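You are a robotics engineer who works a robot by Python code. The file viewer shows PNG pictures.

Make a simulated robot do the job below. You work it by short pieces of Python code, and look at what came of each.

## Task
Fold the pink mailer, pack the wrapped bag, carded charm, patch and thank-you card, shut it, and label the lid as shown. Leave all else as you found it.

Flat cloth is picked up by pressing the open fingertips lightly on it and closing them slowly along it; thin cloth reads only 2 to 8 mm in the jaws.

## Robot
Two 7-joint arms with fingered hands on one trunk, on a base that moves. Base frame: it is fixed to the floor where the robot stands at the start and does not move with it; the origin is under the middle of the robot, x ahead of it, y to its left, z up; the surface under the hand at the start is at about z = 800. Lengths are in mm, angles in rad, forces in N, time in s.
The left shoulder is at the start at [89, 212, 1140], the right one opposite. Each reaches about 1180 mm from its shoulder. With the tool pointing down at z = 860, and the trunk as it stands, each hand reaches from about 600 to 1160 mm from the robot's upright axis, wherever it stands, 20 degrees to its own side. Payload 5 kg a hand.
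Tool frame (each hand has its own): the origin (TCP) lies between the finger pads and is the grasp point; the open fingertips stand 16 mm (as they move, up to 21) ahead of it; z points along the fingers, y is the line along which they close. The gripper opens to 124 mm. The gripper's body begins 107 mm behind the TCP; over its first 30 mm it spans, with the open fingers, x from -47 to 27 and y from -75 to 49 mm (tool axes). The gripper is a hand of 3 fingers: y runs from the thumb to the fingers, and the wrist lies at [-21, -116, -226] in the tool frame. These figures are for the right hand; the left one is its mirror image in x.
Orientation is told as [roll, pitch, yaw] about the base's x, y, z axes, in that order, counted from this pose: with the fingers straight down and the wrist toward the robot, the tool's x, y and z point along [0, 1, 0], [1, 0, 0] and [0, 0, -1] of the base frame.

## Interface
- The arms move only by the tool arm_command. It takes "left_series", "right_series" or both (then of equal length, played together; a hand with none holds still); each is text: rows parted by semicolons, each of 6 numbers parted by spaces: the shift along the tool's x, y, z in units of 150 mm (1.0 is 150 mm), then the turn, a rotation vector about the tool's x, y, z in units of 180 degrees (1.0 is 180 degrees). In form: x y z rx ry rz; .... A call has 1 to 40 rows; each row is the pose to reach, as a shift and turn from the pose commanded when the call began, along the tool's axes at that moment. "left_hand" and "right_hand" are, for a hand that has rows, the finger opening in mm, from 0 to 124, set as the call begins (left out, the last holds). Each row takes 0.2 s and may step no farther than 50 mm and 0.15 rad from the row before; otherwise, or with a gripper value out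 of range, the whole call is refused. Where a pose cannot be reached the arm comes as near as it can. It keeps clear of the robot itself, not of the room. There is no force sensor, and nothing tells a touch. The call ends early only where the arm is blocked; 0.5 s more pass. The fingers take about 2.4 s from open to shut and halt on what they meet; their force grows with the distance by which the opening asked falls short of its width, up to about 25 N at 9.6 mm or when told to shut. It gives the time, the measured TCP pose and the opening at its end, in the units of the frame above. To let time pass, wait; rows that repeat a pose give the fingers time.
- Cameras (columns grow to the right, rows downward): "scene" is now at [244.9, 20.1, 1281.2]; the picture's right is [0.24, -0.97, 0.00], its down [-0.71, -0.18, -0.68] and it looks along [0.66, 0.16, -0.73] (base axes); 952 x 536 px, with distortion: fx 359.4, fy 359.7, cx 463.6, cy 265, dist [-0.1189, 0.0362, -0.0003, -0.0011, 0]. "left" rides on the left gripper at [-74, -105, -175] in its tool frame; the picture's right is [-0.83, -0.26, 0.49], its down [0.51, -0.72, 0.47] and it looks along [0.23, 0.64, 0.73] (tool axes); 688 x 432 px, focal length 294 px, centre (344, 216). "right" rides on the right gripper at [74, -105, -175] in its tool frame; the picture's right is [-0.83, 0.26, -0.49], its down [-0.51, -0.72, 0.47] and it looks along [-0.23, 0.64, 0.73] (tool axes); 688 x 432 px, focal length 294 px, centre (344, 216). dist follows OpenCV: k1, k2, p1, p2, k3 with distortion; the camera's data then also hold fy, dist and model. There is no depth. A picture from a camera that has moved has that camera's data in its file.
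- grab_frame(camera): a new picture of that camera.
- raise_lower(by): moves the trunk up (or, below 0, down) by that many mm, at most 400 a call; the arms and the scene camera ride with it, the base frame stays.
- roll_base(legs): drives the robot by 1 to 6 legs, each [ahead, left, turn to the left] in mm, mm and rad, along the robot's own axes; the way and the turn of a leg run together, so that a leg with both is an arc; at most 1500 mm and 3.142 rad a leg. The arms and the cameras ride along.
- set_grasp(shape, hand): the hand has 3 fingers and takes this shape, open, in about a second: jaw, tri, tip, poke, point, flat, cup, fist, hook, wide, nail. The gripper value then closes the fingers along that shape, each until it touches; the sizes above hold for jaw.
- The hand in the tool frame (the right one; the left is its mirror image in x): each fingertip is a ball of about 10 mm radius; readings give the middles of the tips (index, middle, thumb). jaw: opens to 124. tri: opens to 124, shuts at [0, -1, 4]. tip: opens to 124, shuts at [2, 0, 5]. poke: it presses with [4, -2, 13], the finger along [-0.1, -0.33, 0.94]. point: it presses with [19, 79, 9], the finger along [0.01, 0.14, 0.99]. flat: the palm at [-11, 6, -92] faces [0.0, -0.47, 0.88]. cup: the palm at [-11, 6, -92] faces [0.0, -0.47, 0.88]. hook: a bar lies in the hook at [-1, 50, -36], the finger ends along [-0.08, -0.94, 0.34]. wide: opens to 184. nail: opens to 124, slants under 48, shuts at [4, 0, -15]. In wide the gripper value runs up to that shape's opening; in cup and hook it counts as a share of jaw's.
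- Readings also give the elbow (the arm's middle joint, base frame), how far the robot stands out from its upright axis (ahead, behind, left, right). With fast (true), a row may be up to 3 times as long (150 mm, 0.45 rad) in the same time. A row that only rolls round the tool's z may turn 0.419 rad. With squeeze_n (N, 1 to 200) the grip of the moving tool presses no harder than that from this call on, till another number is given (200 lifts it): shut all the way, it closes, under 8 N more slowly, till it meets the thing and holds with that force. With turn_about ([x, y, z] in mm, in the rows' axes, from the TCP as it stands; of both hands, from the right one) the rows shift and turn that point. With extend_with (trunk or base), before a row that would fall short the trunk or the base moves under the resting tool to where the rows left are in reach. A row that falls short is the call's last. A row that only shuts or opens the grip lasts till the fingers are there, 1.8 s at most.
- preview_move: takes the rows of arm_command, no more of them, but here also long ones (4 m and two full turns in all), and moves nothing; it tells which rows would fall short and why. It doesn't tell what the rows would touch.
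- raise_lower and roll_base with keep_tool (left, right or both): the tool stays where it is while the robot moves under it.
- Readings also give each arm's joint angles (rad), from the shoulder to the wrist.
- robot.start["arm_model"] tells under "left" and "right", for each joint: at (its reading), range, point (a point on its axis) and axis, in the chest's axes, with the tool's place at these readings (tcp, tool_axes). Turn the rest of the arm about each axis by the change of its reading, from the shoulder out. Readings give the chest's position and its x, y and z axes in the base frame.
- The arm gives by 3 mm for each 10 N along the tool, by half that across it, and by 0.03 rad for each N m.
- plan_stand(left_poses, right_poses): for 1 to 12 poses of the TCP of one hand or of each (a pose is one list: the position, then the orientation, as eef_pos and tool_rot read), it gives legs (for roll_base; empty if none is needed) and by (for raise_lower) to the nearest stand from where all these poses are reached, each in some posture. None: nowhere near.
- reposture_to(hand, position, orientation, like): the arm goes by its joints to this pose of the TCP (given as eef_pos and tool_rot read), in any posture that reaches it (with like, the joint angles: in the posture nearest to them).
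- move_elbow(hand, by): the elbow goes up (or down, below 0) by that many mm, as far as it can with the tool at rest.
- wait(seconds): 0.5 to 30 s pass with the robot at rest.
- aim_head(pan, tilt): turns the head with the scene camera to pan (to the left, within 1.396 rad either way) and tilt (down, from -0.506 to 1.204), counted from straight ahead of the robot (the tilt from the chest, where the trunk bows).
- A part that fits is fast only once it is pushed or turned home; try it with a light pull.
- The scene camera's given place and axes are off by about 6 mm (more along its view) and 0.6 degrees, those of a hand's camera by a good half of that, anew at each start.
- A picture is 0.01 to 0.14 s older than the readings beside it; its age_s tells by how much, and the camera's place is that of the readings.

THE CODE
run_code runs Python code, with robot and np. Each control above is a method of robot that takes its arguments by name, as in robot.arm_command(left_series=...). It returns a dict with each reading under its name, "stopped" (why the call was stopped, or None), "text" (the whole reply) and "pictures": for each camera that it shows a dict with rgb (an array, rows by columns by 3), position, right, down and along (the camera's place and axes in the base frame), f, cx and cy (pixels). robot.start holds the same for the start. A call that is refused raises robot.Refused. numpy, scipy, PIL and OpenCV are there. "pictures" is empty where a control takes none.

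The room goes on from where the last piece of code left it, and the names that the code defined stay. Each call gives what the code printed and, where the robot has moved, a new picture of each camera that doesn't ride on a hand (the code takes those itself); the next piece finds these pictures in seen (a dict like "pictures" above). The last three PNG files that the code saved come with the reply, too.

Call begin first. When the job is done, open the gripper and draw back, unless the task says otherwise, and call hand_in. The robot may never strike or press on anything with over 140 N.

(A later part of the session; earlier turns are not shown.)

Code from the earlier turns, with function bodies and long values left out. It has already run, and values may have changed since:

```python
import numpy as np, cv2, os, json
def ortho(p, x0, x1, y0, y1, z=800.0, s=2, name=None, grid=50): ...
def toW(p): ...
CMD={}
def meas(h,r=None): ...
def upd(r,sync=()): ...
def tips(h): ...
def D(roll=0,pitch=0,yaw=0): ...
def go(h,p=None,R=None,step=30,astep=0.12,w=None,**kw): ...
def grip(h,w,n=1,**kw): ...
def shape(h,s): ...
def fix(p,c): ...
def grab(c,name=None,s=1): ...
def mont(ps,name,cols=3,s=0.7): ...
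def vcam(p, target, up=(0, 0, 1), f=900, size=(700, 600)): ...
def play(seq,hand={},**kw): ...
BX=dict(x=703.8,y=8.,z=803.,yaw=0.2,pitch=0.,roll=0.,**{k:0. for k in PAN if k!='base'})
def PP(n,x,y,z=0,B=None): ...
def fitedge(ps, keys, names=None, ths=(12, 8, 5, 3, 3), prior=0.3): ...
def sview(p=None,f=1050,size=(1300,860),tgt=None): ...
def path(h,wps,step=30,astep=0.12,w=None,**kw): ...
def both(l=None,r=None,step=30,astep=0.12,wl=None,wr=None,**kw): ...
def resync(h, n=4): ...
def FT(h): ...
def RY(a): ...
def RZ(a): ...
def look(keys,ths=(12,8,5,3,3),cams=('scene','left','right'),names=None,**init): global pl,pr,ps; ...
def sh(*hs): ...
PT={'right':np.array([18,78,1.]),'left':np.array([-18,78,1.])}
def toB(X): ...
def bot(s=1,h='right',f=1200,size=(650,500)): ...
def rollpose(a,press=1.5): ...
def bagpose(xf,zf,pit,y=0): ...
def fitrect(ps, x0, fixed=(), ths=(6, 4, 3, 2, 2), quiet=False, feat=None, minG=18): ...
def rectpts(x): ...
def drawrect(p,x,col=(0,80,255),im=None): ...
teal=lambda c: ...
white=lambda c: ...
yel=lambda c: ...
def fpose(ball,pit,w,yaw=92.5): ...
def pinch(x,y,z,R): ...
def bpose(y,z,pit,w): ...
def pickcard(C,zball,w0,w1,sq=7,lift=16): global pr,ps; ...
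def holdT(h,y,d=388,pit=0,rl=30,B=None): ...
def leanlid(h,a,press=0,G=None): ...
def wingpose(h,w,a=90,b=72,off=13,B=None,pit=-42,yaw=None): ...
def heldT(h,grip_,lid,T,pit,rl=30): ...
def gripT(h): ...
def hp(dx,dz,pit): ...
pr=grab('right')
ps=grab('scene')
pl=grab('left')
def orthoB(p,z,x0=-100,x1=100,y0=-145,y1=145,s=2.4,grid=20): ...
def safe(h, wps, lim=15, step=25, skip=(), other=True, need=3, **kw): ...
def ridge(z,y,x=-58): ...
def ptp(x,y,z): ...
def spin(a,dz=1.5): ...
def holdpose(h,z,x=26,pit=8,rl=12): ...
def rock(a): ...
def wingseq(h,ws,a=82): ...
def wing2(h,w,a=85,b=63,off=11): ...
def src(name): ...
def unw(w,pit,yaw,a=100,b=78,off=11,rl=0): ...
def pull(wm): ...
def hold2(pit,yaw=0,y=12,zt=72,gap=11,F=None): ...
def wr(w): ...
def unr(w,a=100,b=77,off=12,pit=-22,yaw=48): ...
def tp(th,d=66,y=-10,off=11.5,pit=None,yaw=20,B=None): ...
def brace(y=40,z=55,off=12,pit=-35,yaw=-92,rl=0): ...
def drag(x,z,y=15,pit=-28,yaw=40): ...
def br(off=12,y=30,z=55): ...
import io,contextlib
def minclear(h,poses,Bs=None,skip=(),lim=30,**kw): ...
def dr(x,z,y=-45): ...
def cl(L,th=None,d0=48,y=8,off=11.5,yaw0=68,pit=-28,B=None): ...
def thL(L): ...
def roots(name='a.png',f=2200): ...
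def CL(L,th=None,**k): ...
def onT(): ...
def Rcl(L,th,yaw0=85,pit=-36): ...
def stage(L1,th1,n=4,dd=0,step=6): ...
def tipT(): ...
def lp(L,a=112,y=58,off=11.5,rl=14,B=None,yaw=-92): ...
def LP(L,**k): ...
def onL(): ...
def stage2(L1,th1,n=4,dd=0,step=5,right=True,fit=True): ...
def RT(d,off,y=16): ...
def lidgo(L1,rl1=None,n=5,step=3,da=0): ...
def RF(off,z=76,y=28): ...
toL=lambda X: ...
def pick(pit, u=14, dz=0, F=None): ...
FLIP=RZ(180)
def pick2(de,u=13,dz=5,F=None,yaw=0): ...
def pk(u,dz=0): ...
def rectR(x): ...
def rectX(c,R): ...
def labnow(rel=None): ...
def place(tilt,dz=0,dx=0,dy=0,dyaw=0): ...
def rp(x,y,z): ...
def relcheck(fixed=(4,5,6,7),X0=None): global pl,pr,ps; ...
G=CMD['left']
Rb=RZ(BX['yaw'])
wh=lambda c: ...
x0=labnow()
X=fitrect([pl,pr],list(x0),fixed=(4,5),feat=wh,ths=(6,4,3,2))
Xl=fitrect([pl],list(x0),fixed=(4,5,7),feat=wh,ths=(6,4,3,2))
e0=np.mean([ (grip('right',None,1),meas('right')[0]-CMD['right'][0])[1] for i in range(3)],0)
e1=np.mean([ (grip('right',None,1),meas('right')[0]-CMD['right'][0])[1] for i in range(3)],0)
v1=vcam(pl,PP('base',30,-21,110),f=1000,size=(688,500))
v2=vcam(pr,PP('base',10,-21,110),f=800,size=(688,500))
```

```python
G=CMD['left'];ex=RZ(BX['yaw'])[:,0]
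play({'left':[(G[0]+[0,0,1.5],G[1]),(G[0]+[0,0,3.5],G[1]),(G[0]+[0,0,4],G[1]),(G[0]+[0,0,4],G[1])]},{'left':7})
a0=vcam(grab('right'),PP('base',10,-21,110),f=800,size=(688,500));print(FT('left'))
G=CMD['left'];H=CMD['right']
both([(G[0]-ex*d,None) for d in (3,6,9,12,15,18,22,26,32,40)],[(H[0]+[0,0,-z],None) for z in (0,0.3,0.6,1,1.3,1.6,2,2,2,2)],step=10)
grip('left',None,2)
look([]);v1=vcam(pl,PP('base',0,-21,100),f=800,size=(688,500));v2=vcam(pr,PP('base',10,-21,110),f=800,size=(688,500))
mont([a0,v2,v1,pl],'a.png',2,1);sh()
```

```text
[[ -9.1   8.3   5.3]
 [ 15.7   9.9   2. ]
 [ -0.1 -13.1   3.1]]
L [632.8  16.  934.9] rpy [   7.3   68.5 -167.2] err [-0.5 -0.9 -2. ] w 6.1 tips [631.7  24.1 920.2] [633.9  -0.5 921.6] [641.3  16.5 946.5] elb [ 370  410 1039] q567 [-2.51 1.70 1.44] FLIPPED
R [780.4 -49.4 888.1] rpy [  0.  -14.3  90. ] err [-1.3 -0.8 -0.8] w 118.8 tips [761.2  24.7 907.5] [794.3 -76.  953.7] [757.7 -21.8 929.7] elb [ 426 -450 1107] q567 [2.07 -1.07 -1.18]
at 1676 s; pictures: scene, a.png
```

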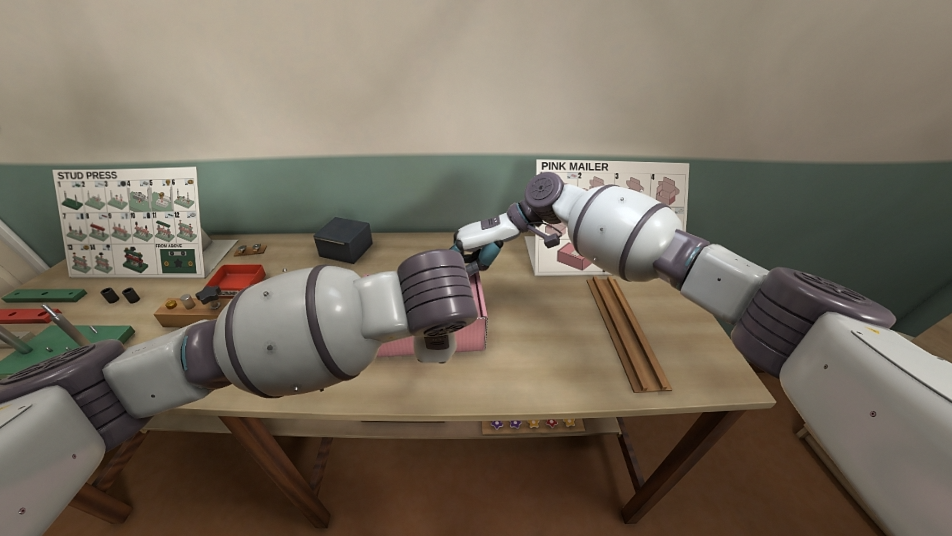

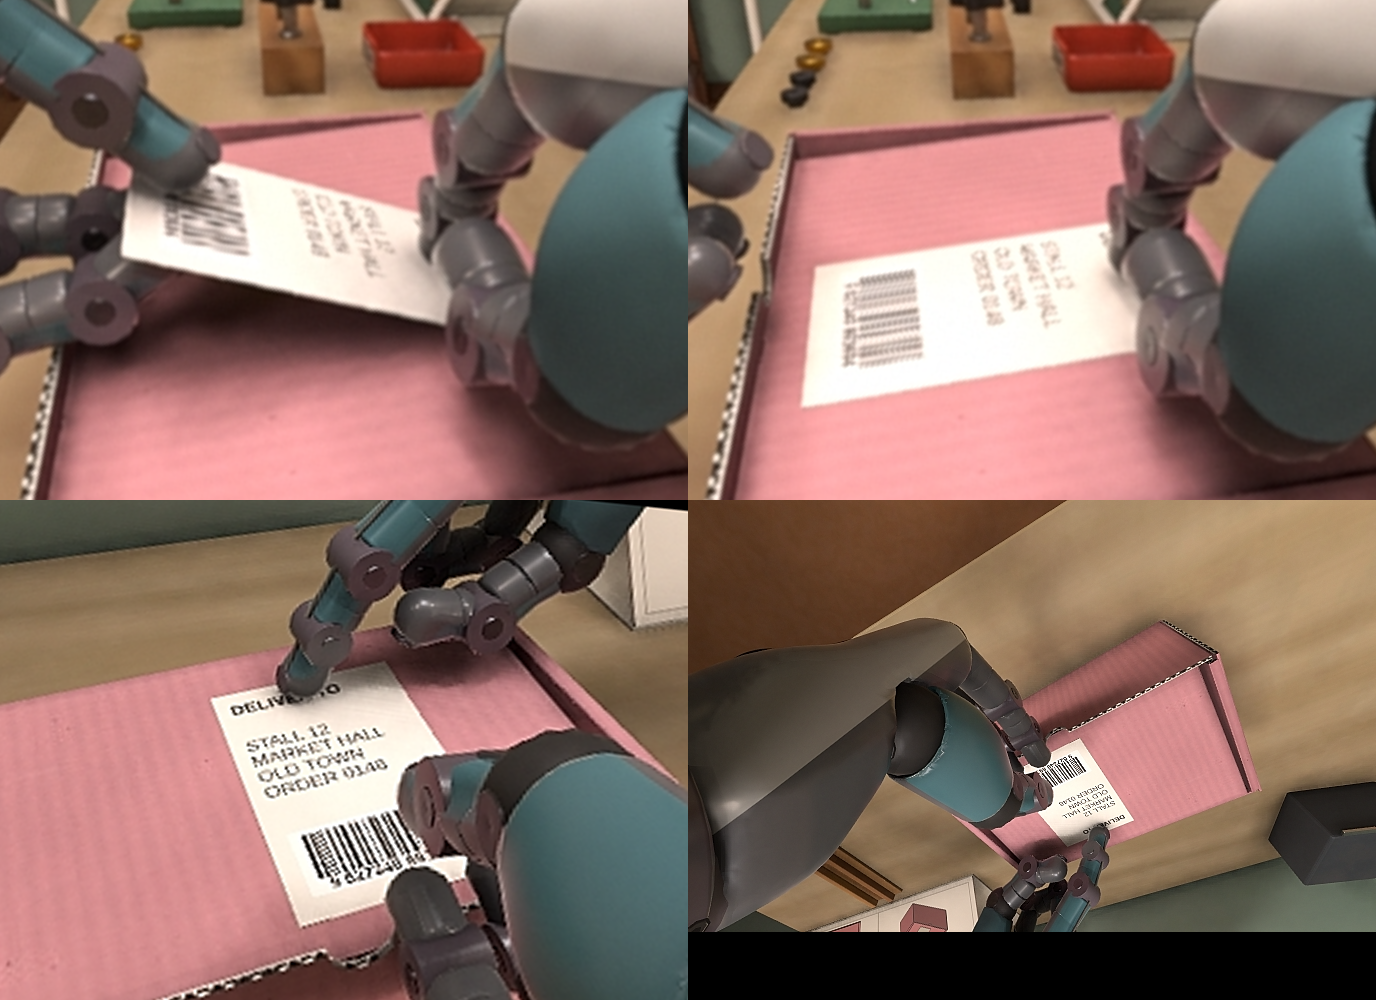

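```python
path('right',[(CMD['right'][0]+[0,0,6],None),(CMD['right'][0]+[0,-10,45],None)],step=4)
safe('left',[(CMD['left'][0]+[0,0,45],None),(np.array([660,200,1010.]),RZ(-12)@D(0,-72,0)@FLIP)],step=18,need=4)
safe('right',[rp(70,-80,200)],step=20)
resync('left',2);resync('right',2)
def labcheck():
    global ps,pl,pr
    look(['x','y','yaw','B','lid','F'],ths=(6,4,3));B0=dict(BX);out=[]
    for nm,p in (('s',ps),('l',pl),('r',pr)):
        b=io.StringIO()
        with contextlib.redirect_stdout(b):
            fitedge([p],['x','y','yaw'],ths=(6,4,3),names=['F','B','lid','SL','SR','tL','tR'])
            c=PP('lid',175+77,-21,-1.7);x=fitrect([p],[*c,BX['yaw'],114.6,77.1,-(BX['lid']+BX['B']-180),0],fixed=(2,6,7),feat=wh,ths=(8,5,3,2))
        print(nm,'box',round(BX['x'],1),round(BX['y'],1),round(BX['yaw'],1),'centre',toB(x[:3]),'dyaw %.1f'%(x[3]-BX['yaw']),x[4:6],b.getvalue().split('\n')[-2][-22:])
        out.append(orthoB(p,96,s=2.3,grid=0));BX.update(B0)
    return out
o=labcheck();mont(o+[sview(ps,tgt=[710,40,880],f=1300,size=(667,460))],'a.png',2,1)
```

```text
left clear: ok of 20
right clear: ok of 7
{'x': 715.8, 'y': 44.2, 'yaw': 4.5, 'B': 91.3, 'lid': 89.6, 'F': 90.4} n 1416 med 0.73
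s box 718.0 43.7 4.8 centre [-10.4 -23.6  98. ] dyaw -0.2 [119.7  75.2]   0. ] n [56] med 0.19
l box 715.2 48.4 4.4 centre [ -7.  -16.8  98. ] dyaw -3.2 [114.   75.9]   0. ] n [25] med 0.17
r box 716.0 44.6 4.5 centre [ -5.  -27.5  98. ] dyaw 1.2 [112.3  75.7]   0. ] n [56] med 0.37
at 1684 s; pictures: scene, a.png
```

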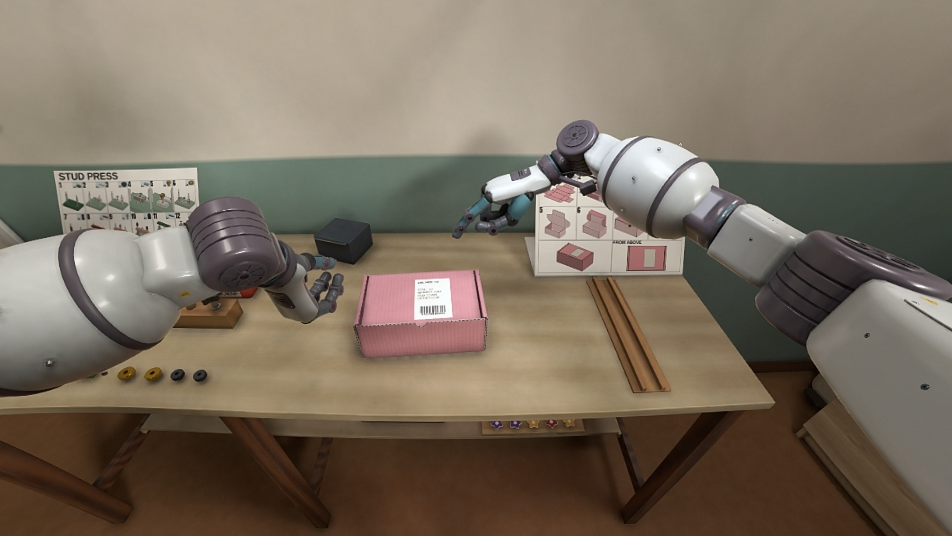

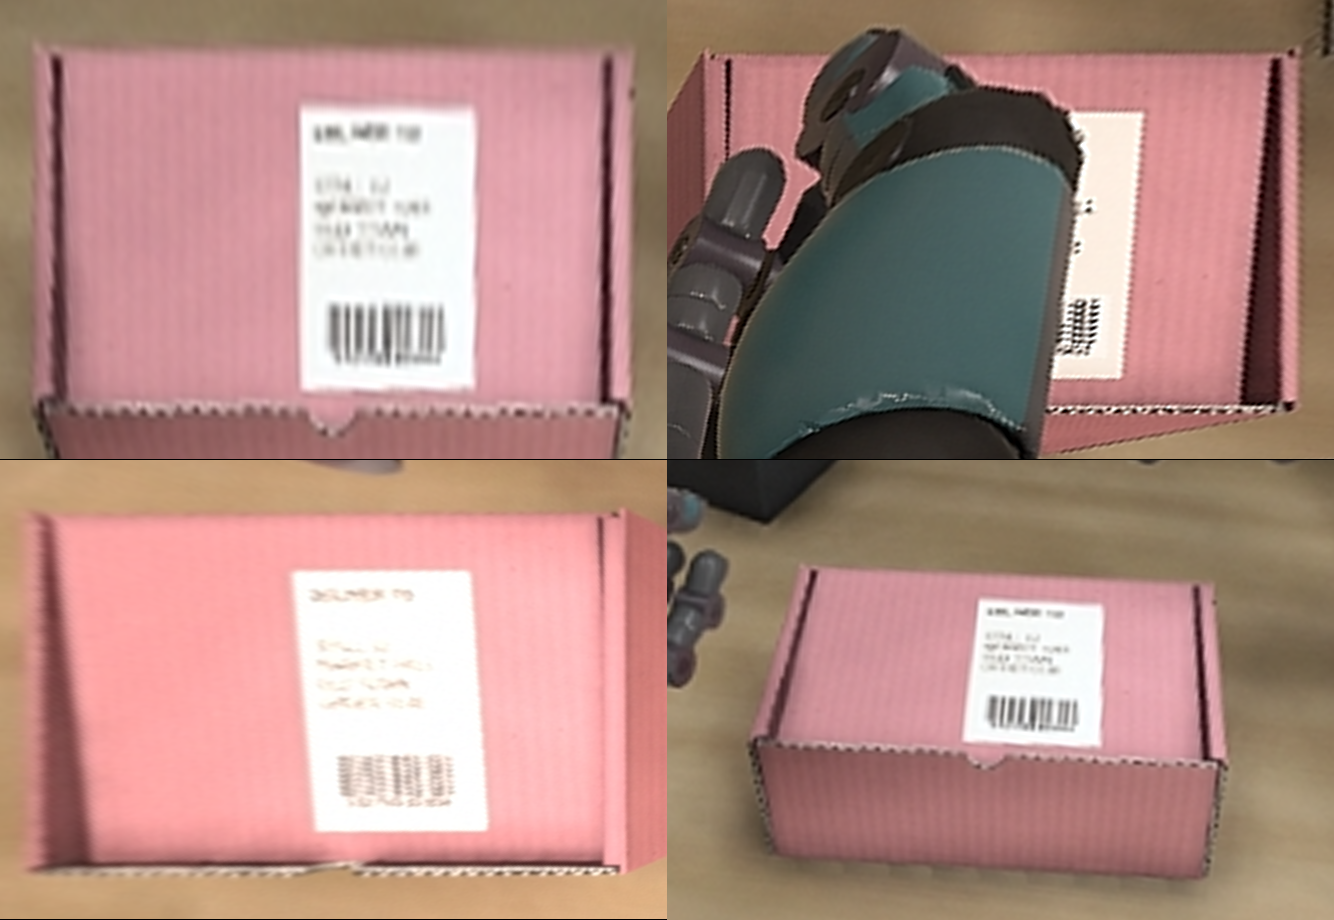

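```python
c=PP('base',-3,-22,94);Xf=fitrect([ps,pr,pl],[*c,BX['yaw'],114.6,77.1,-3.5,0],fixed=(4,5,7),feat=wh,ths=(6,4,3,2));print(toB(Xf[:3]),toB(rectpts(Xf)))
BX['B']=90;BX['lid']=93.5;BX['F']=90
Rr=D(0,-12,BX['yaw']+80)
def zl(x): return 97.5-(77.5-x)*np.tan(np.radians(3.7))
def rp(x,y,z): return (PP('base',x,y,z)-Rr@PT['right'],Rr)
print(minclear('right',[rp(x,y,zl(x)+8) for x in (-48,42) for y in (6,-50)],skip=[('i0','lid')]))
def press(x,y,F=3.3):
    z0=zl(x)+9.5
    path('right',[rp(x,y,z0+12),rp(x,y,z0+3)],step=12);grip('right',None,1);b=(meas('right')[0]-CMD['right'][0])[2]
    z=z0
    for i in range(6):
        z-=2.5 if i else 2
        go('right',*rp(x,y,z),step=5);grip('right',None,1);e=(meas('right')[0]-CMD['right'][0])[2]
        if e>F-0.8: break
    grip('right',None,4);print((x,y),'cmd %.1f'%z,'b %.1f e %.1f'%(b,e),toB(tips('right')[0]),FT('right')[0])
    path('right',[rp(x,y,z0+2),rp(x,y,z0+14)],step=6)
safe('right',[rp(-3,-22,140)],step=20);resync('right',3)
press(-3,-22)
look([]);mont([sview(ps,tgt=[710,40,880],f=1300,size=(688,460)),vcam(pr,PP('base',0,-21,95),f=600,size=(688,460))],'a.png',2,1)
```

```text
[712.3  20.  897.3   4.6 114.6  77.1  -3.7   0. ] n [56, 56, 12] med 0.25
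[ -5.5 -23.8  95. ] [[-62.6 -62.4  91.2]
 [-62.7  14.7  91.2]
 [ 51.6  14.9  98.7]
 [ 51.8 -62.2  98.7]]
(12, 't0/IR')
right clear: ok of 10
(-3, -22) cmd 94.8 b 0.4 e 3.3 [ -3.6 -22.8 100.7] [19.3 78.5 -0.4]
at 1694 s; pictures: scene, a.png
```

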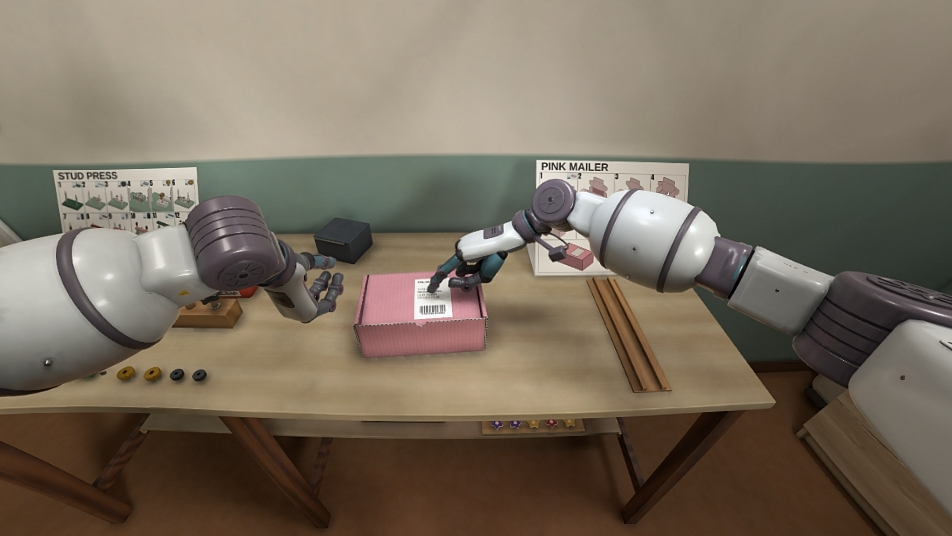

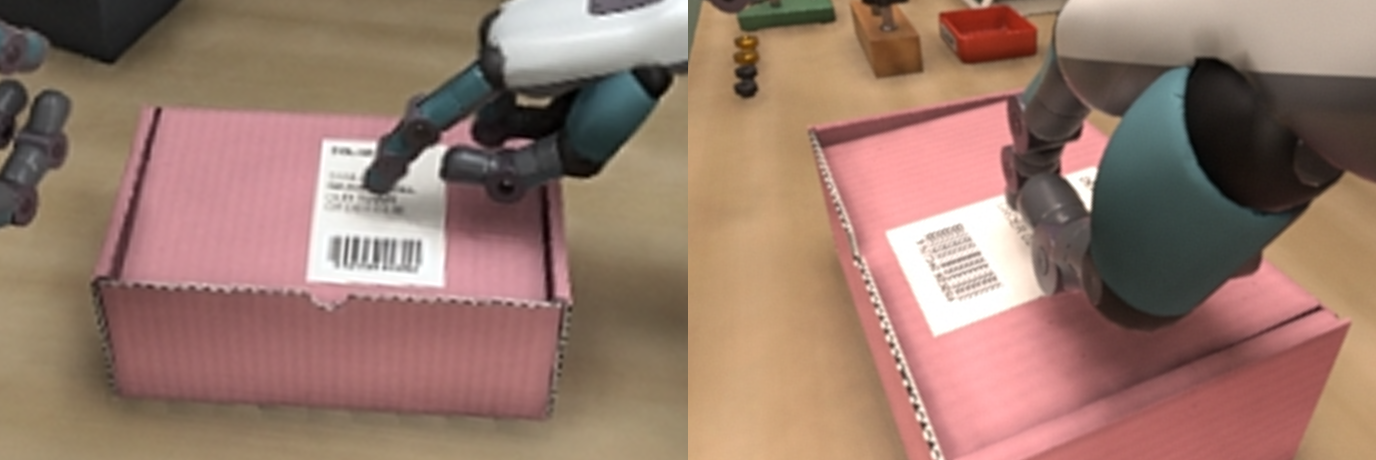

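```python
for x,y in ((40,4),(40,-51),(-5,-51),(-50,-51),(-50,4),(-5,4),(22,-23),(-32,-23)):
    press(x,y,F=4.3)
press(-5,-23,F=6)
safe('right',[rp(70,-80,200)],step=20);resync('right',2)
look(['x','y','yaw'],ths=(6,4,3))
Xf2=fitrect([ps,pr,pl],list(Xf),fixed=(4,5,7),feat=wh,ths=(6,4,3,2));print(toB(Xf2[:3]),toB(rectpts(Xf2)))
mont([sview(ps,tgt=[710,40,880],f=1300,size=(688,460)),vcam(pr,PP('base',0,-21,95),f=600,size=(688,460))],'a.png',2,1)
```

```text
(40, 4) cmd 95.1 b 1.9 e 6.3 [ 38.1   3.9 103.6] [19.1 78.4  0.1]
(40, -51) cmd 97.6 b 1.2 e 4.3 [ 37.2 -49.6 103.9] [19.  78.2 -0.1]
(-5, -51) cmd 94.7 b -0.6 e 3.8 [ -8.2 -51.2 100.4] [18.9 77.6 -0.8]
(-50, -51) cmd 91.8 b 0.8 e 4.4 [-51.1 -52.5  98.2] [18.7 77.8 -0.2]
(-50, 4) cmd 89.3 b 1.8 e 5.8 [-52.3   3.9  96.1] [19.2 77.3 -0.5]
(-5, 4) cmd 94.7 b 0.9 e 3.8 [ -6.1   4.8 100.7] [19.1 77.8 -0.5]
(22, -23) cmd 96.4 b 1.4 e 4.0 [ 21.1 -22.  102.2] [19.1 77.6  0.1]
(-32, -23) cmd 92.9 b 2.0 e 3.5 [-32.8 -20.3  98.2] [19.3 78.3  0.3]
(-5, -23) cmd 89.7 b 1.0 e 6.2 [ -6.4 -20.3  99.3] [19.1 78.3 -0.2]
right clear: ok of 11
{'x': 715.9, 'y': 44.6, 'yaw': 4.4} n 1443 med 0.93
[713.4  20.8 896.4   4.5 114.6  77.1  -3.8   0. ] n [56, 56, 22] med 0.39
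[ -4.4 -23.6  94.1] [[-61.5 -62.2  90.3]
 [-61.6  14.9  90.3]
 [ 52.7  15.1  97.9]
 [ 52.9 -62.   97.9]]
at 1761 s; pictures: scene, a.png
```

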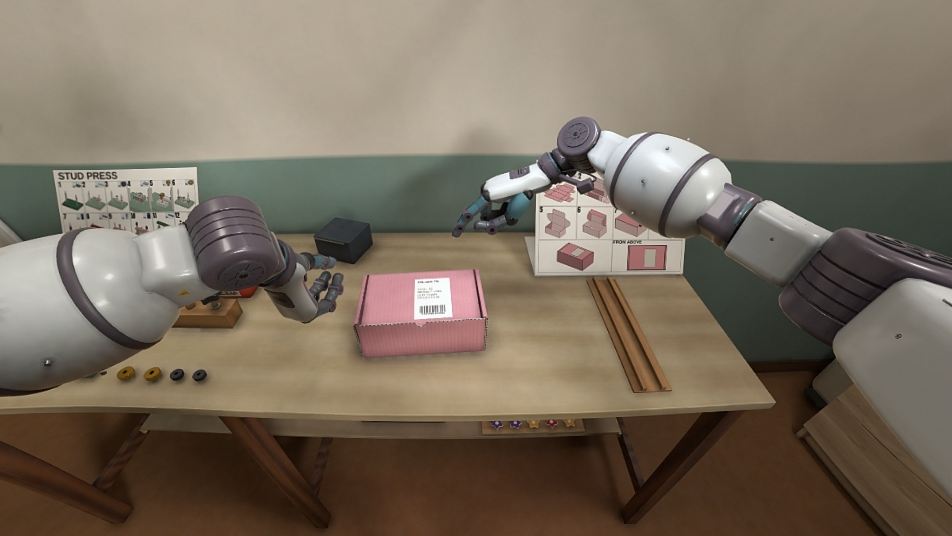

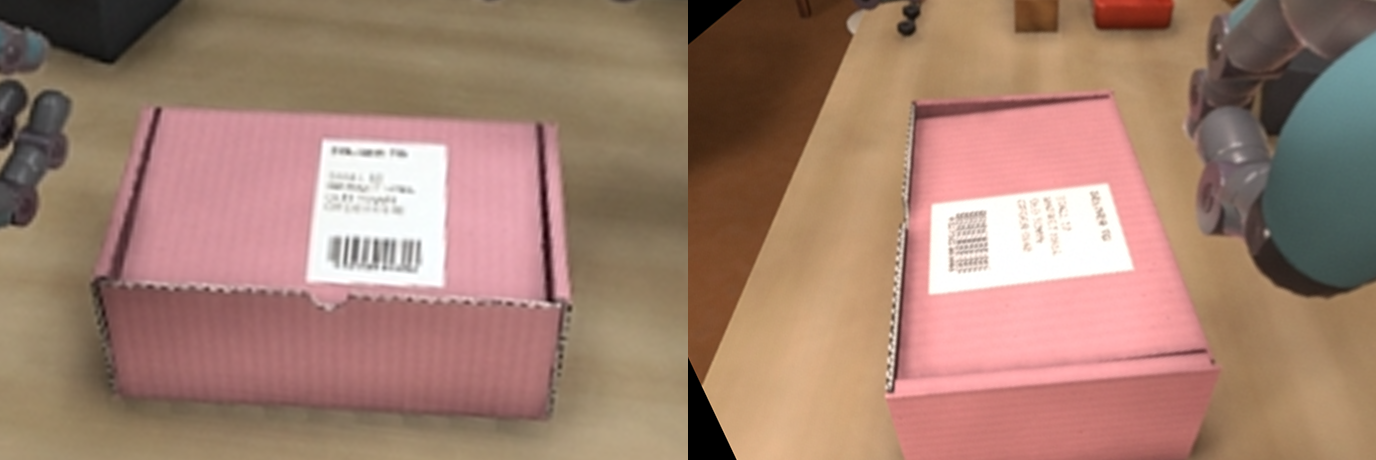

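```python
o0=orthoB(pr,94,s=2.3,grid=0);s0=orthoB(ps,94,s=2.3,grid=0)
safe('right',[rp(-5,-23,135)],step=20);resync('right',3)
path('right',[rp(-5,-23,108),rp(-5,-23,99.5)],step=4);grip('right',None,1);print(meas('right')[0]-CMD['right'][0],toB(tips('right')[0]))
path('right',[rp(5,-21,100.1)],step=2.5);grip('right',None,1);print(meas('right')[0]-CMD['right'][0],toB(tips('right')[0]))
path('right',[rp(5,-21,106),rp(5,-21,125)],step=6)
safe('right',[rp(70,-80,200)],step=20);resync('right',2)
look(['x','y','yaw'],ths=(10,6,4,3))
c=PP('base',-2,-23,94.3);Xf3=fitrect([ps,pr,pl],[*c,BX['yaw'],114.6,77.1,-3.8,0],fixed=(4,5,7),feat=wh,ths=(10,6,4,3,2));print(toB(Xf3[:3]),Xf3[3]-BX['yaw'])
mont([o0,orthoB(pr,94,s=2.3,grid=0),s0,orthoB(ps,94,s=2.3,grid=0)],'a.png',2,1)
```

```text
right clear: ok of 10
[-0.5  2.   0.3] [ -6.4 -21.4 101.1]
[-0.3  2.2  0.2] [  4.8 -18.5 102. ]
right clear: ok of 10
{'x': 715.9, 'y': 44.6, 'yaw': 4.5} n 1435 med 0.93
[712.9  20.6 897.1   4.5 114.6  77.1  -3.8   0. ] n [56, 56, 13] med 0.24
[ -4.9 -23.6  94.8] 0.06355811370035891
at 1772 s; pictures: scene, a.png
```

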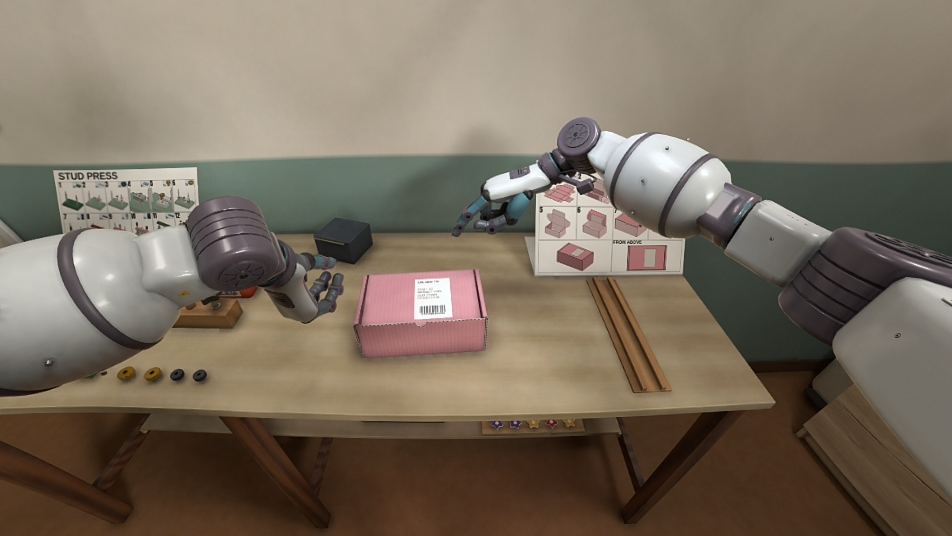

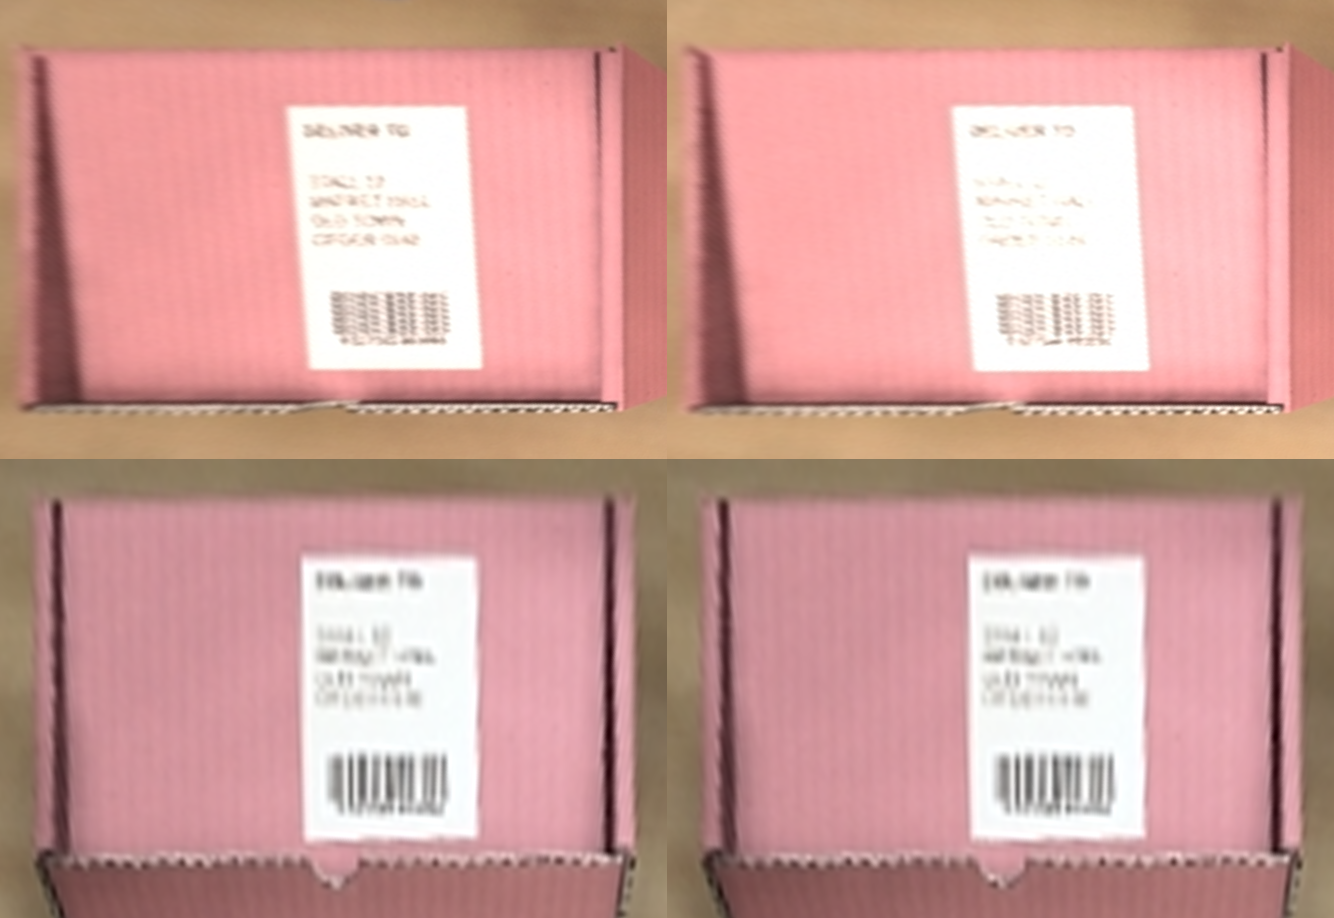

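```python
safe('right',[rp(-5,-23,135)],step=20);resync('right',3)
path('right',[rp(-5,-23,108),rp(-5,-23,96.5)],step=4)
print(np.mean([(grip('right',None,1),meas('right')[0]-CMD['right'][0])[1] for i in range(3)],0),toB(tips('right')[0]))
path('right',[rp(5,-21,97.1)],step=2.5)
print(np.mean([(grip('right',None,1),meas('right')[0]-CMD['right'][0])[1] for i in range(3)],0),toB(tips('right')[0]))
path('right',[rp(5,-21,106),rp(5,-21,125)],step=6)
safe('right',[rp(70,-80,200)],step=20);resync('right',2)
look(['x','y','yaw'],ths=(10,6,4,3))
c=PP('base',-2,-23,94.3);Xf3=fitrect([ps,pr,pl],[*c,BX['yaw'],114.6,77.1,-3.8,0],fixed=(4,5,7),feat=wh,ths=(10,6,4,3,2));print(toB(Xf3[:3]),Xf3[3]-BX['yaw'])
mont([o0,orthoB(pr,94,s=2.3,grid=0),s0,orthoB(ps,94,s=2.3,grid=0)],'a.png',2,1)
```

```text
right clear: ok of 10
[2.8 0.1 1.5] [ -3.4 -23.1  99.5]
[-0.9 -0.2  3.2] [  4.  -21.1 101.4]
right clear: ok of 10
{'x': 715.7, 'y': 44.7, 'yaw': 4.4} n 1440 med 0.96
[712.7  20.5 897.1   4.5 114.6  77.1  -3.7   0. ] n [56, 56, 13] med 0.37
[ -4.8 -23.9  94.8] 0.05504460383694276
at 1784 s; pictures: scene, a.png
```

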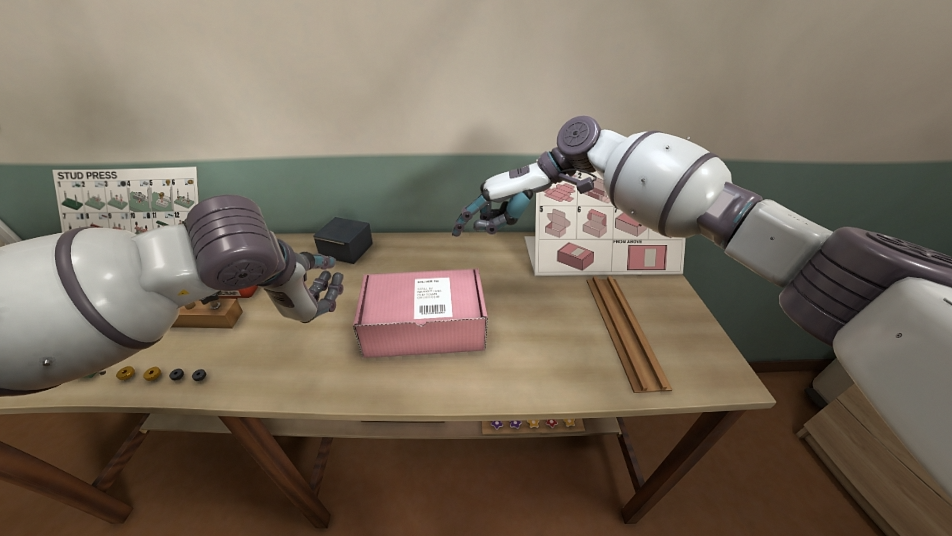

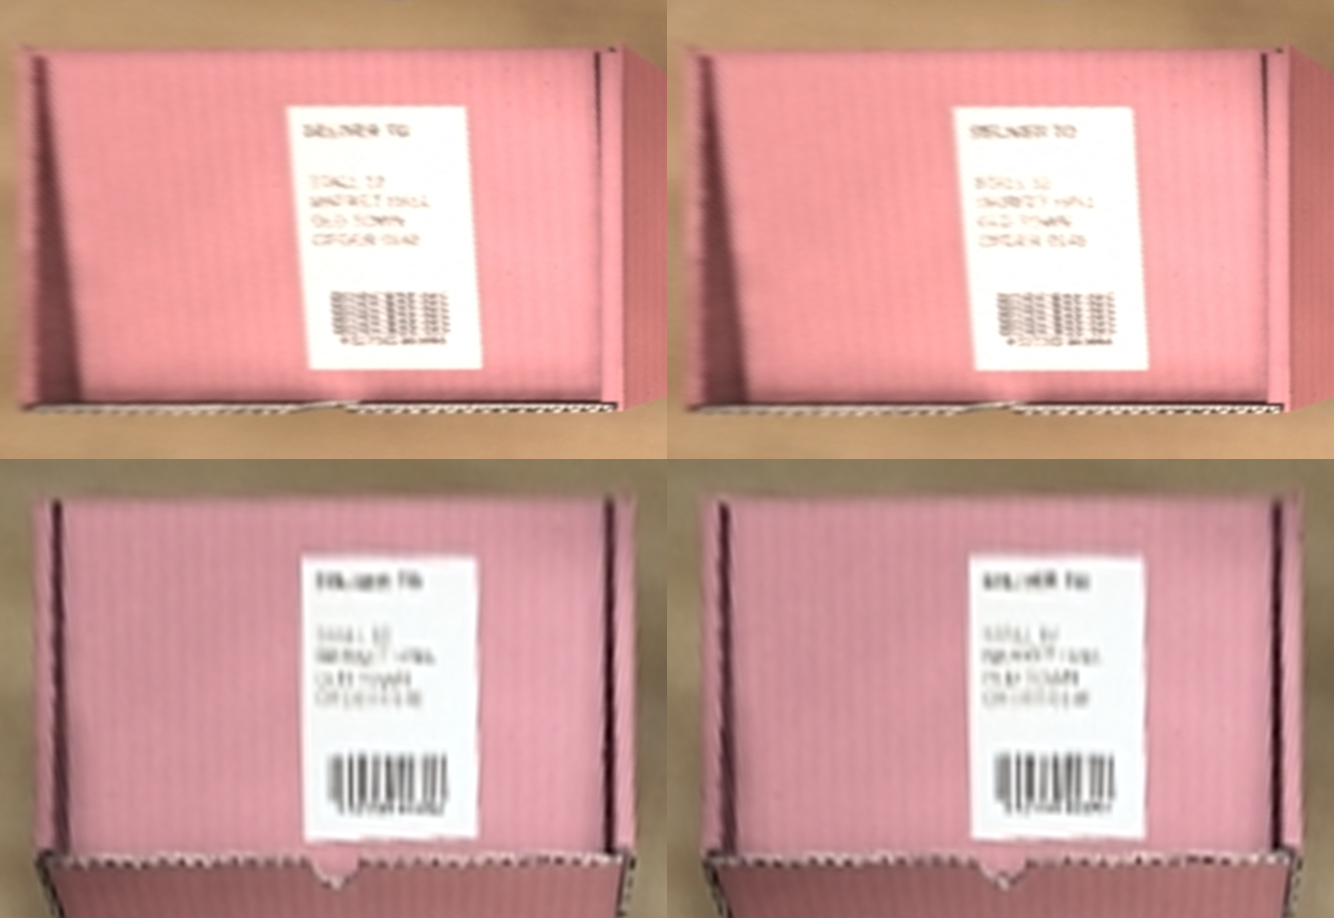

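```python
shape('right','jaw');grip('right',100,1);shape('right','poke');resync('right',2);print(FT('right'))
def pq(x,y,z): return drag(x,z,y=y,pit=-33,yaw=65)
print(minclear('right',[pq(-5,-23,100)],skip=[('i0','lid')]))
safe('right',[pq(10,-50,170),pq(-5,-23,125)],step=20);resync('right',3)
for z in (106,103,101,99,97):
    go('right',*pq(-5,-23,z),step=4);e=np.mean([(grip('right',None,1),meas('right')[0]-CMD['right'][0])[1] for i in range(2)],0);print(z,e,toB(tips('right')[0]))
    if e[2]>1.8: break
path('right',[pq(5,-21,z+0.6)],step=2.5);print(meas('right')[0]-CMD['right'][0],toB(tips('right')[0]))
path('right',[pq(5,-21,108),pq(5,-21,125)],step=6)
safe('right',[(PP('base',60,-130,190),D(0,-12,BX['yaw']+80))],step=20);resync('right',2)
look(['x','y','yaw'],ths=(14,10,6,4,3))
c=PP('base',-2,-23,94.3);Xf3=fitrect([ps,pr,pl],[*c,BX['yaw'],114.6,77.1,-3.8,0],fixed=(4,5,7),feat=wh,ths=(10,6,4,3,2));print(toB(Xf3[:3]),Xf3[3]-BX['yaw'])
mont([o0,orthoB(pr,94,s=2.3,grid=0),s0,orthoB(ps,94,s=2.3,grid=0)],'a.png',2,1)
```

```text
[[  6.3  -7.3   1.2]
 [-13.1  -5.  -55.9]
 [ 22.1   4.3 -44.4]]
(18, 't1/lid')
right clear: ok of 16
106 [-0.3 -1.3 -1.3] [ -6.8 -24.7 104.1]
103 [-0.3 -0.6 -1.9] [ -5.9 -25.   99.8]
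101 [-0.7 -0.5  0.2] [ -6.3 -24.8  99.9]
99 [-0.3 -0.5  2. ] [ -5.9 -24.9  99.7]
[-0.5 -1.4  2.8] [  2.1 -24.9 101.1]
right clear: ok of 12
{'x': 716.9, 'y': 45.0, 'yaw': 4.6} n 1454 med 0.97
[713.6  20.9 897.4   4.8 114.6  77.1  -3.6   0. ] n [56, 56, 13] med 0.30
[ -5.2 -23.8  95.1] 0.1967537920494875
at 1806 s; pictures: scene, a.png
```

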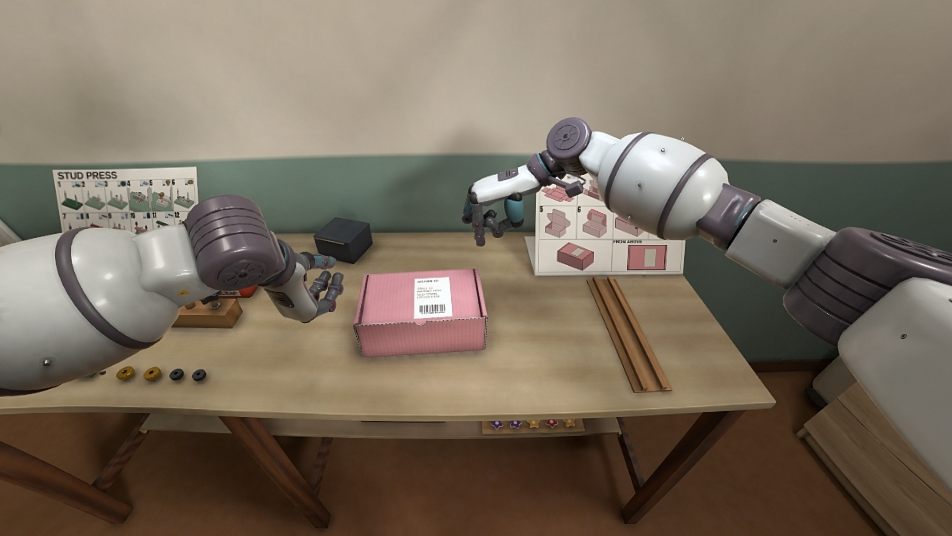

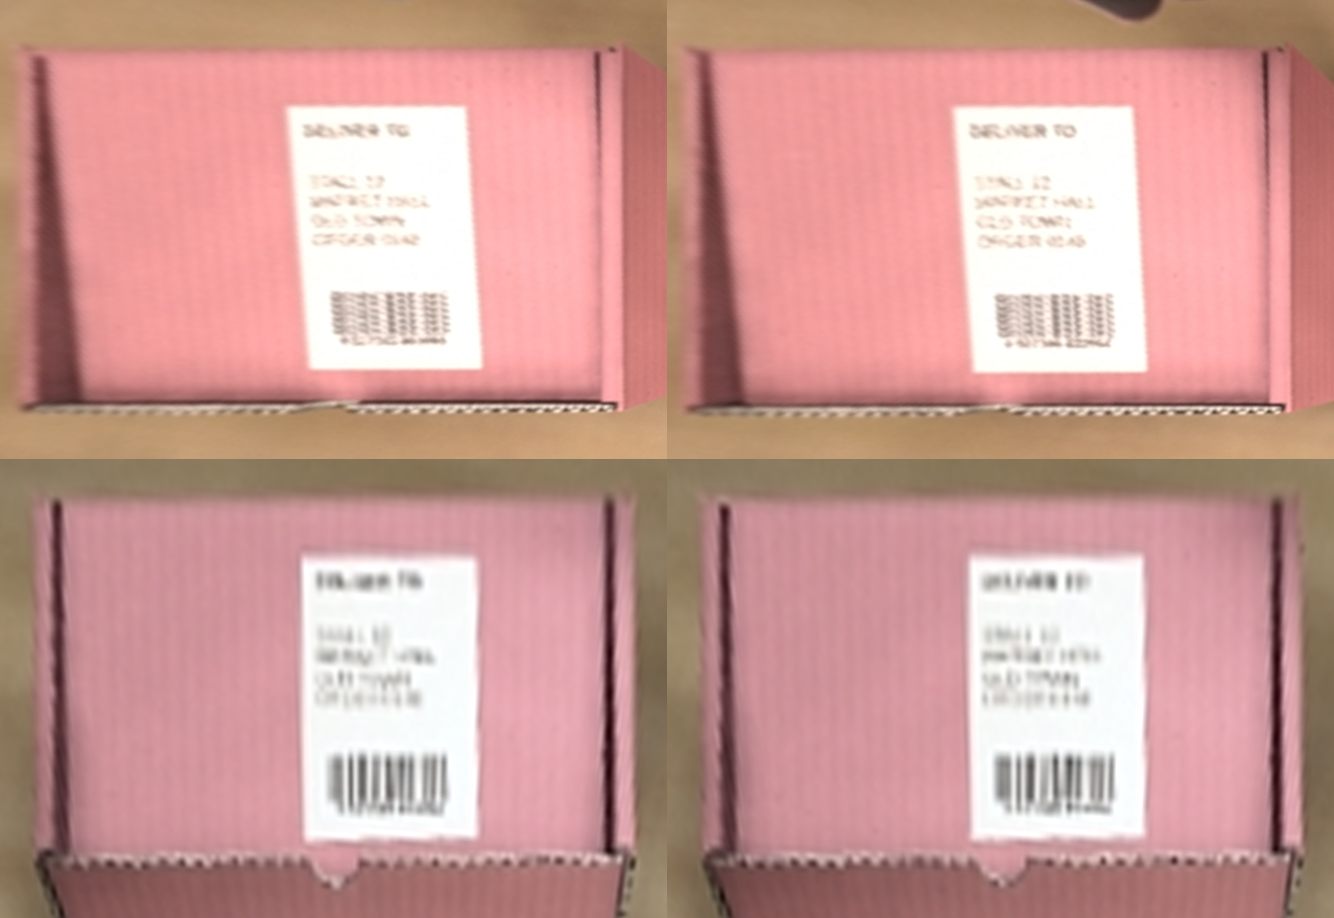

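```python
shape('right','jaw');grip('right',100,1)
safe('right',[(PP('base',40,-220,150),D(0,-28,BX['yaw']+85))],step=20,need=15,lim=30)
safe('left',[(np.array([700,330,1010.]),RZ(-35)@D(0,-70,0)@FLIP)],step=20,need=15,lim=30);grip('left',100,2)
upd(robot.wait(seconds=8))
look(['x','y','yaw','B','F','SL','SR'],ths=(6,4,3))
mont([vcam(pr,PP('base',0,-120,55),f=900,size=(688,560)),vcam(pl,PP('base',0,120,55),f=800,size=(688,560)),sview(ps,tgt=[715,44,860],f=1700,size=(688,560)),pl],'a.png',2,1)
```

```text
right clear: ok of 9
left clear: ok of 12
{'x': 716.1, 'y': 44.2, 'yaw': 4.8, 'B': 89.2, 'F': 91.3, 'SL': 89.2, 'SR': 90.2} n 1448 med 0.86
at 1822 s; pictures: scene, a.png
```

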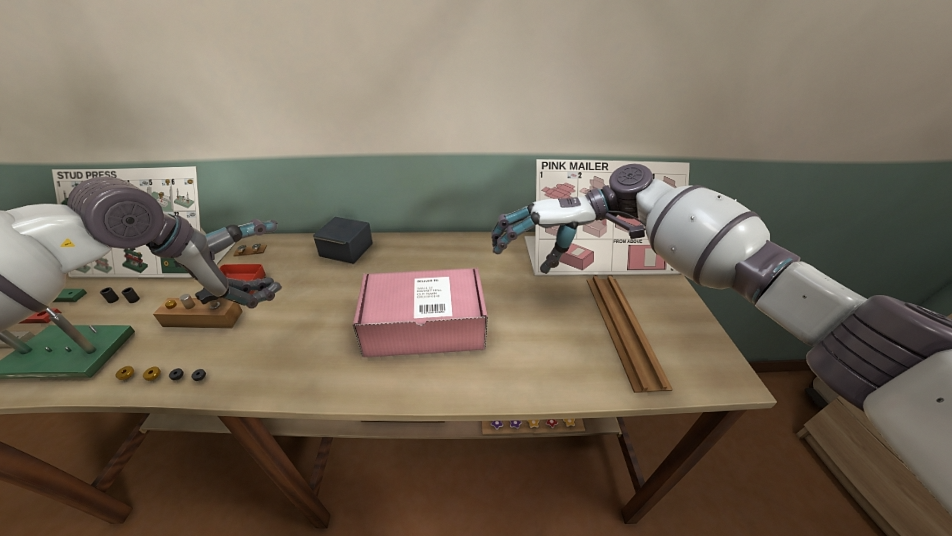

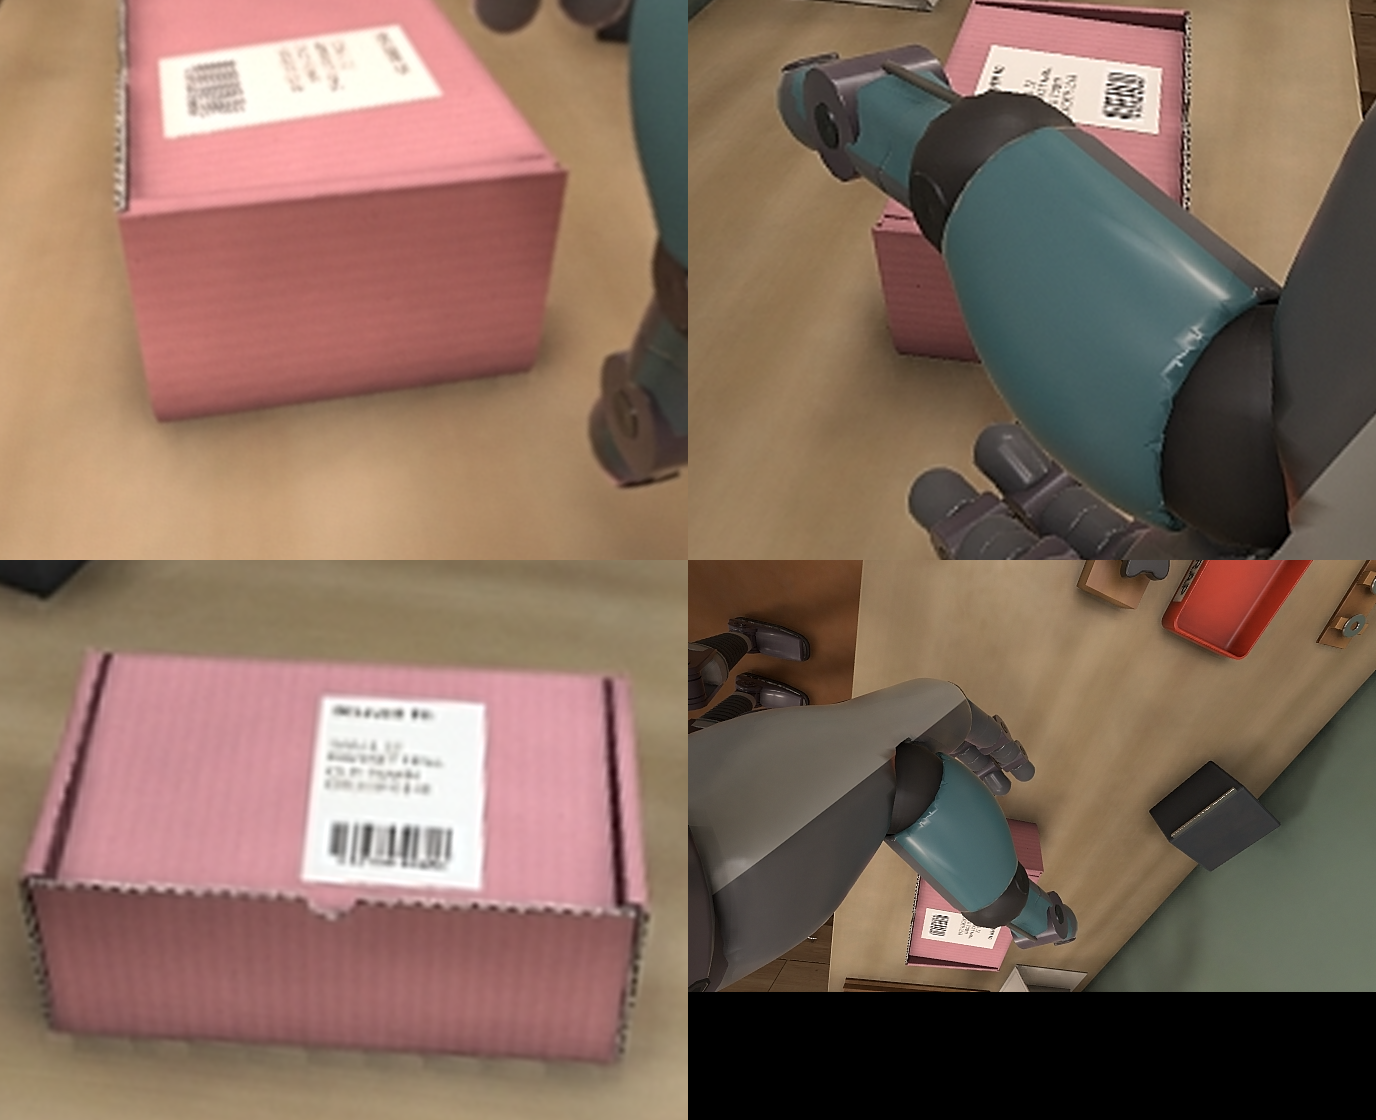

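```python
safe('right',[(np.array([700,-230,1080.]),D(0,-28,75)),(np.array([640,-330,1110.]),D(0,-25,55))],step=28,need=15,lim=30)
safe('left',[(np.array([670,380,1110.]),RZ(-30)@D(0,-70,0)@FLIP)],step=25,need=15,lim=30)
upd(robot.wait(seconds=5));sh()
look(['x','y','yaw'],ths=(6,4,3))
p0=fix(toW(robot.start['pictures']['scene']),'scene')
mont([ortho(p0,480,1130,-700,1000,z=802,s=0.8,grid=100),ortho(ps,480,1130,-700,1000,z=802,s=0.8,grid=100)],'a.png',1,1)
```

```text
right clear: ok of 25
left clear: ok of 10
L [ 668.8  380.3 1112.3] rpy [ -0.7  70.2 149.1] err [-1.2  0.3  2.3] w 98.1 tips [ 660.6  395.6 1055.5] [ 647.6  374.  1055.1] [ 688.3  368.1 1167.3] elb [ 115  637 1212] q567 [-1.58 1.18 0.00] FLIPPED
R [ 639.9 -329.6 1112.3] rpy [ -0.3 -25.   55.3] err [-0.1  0.4  2.3] w 99.9 tips [ 663.8 -278.8 1131.9] [ 685.1 -292.6 1133.6] [ 610.1 -372.3 1083.3] elb [ 151 -710 1209] q567 [2.07 -0.73 -0.61] 
{'x': 717.3, 'y': 43.6, 'yaw': 4.9} n 1517 med 0.8
at 1832 s; pictures: scene, a.png
```

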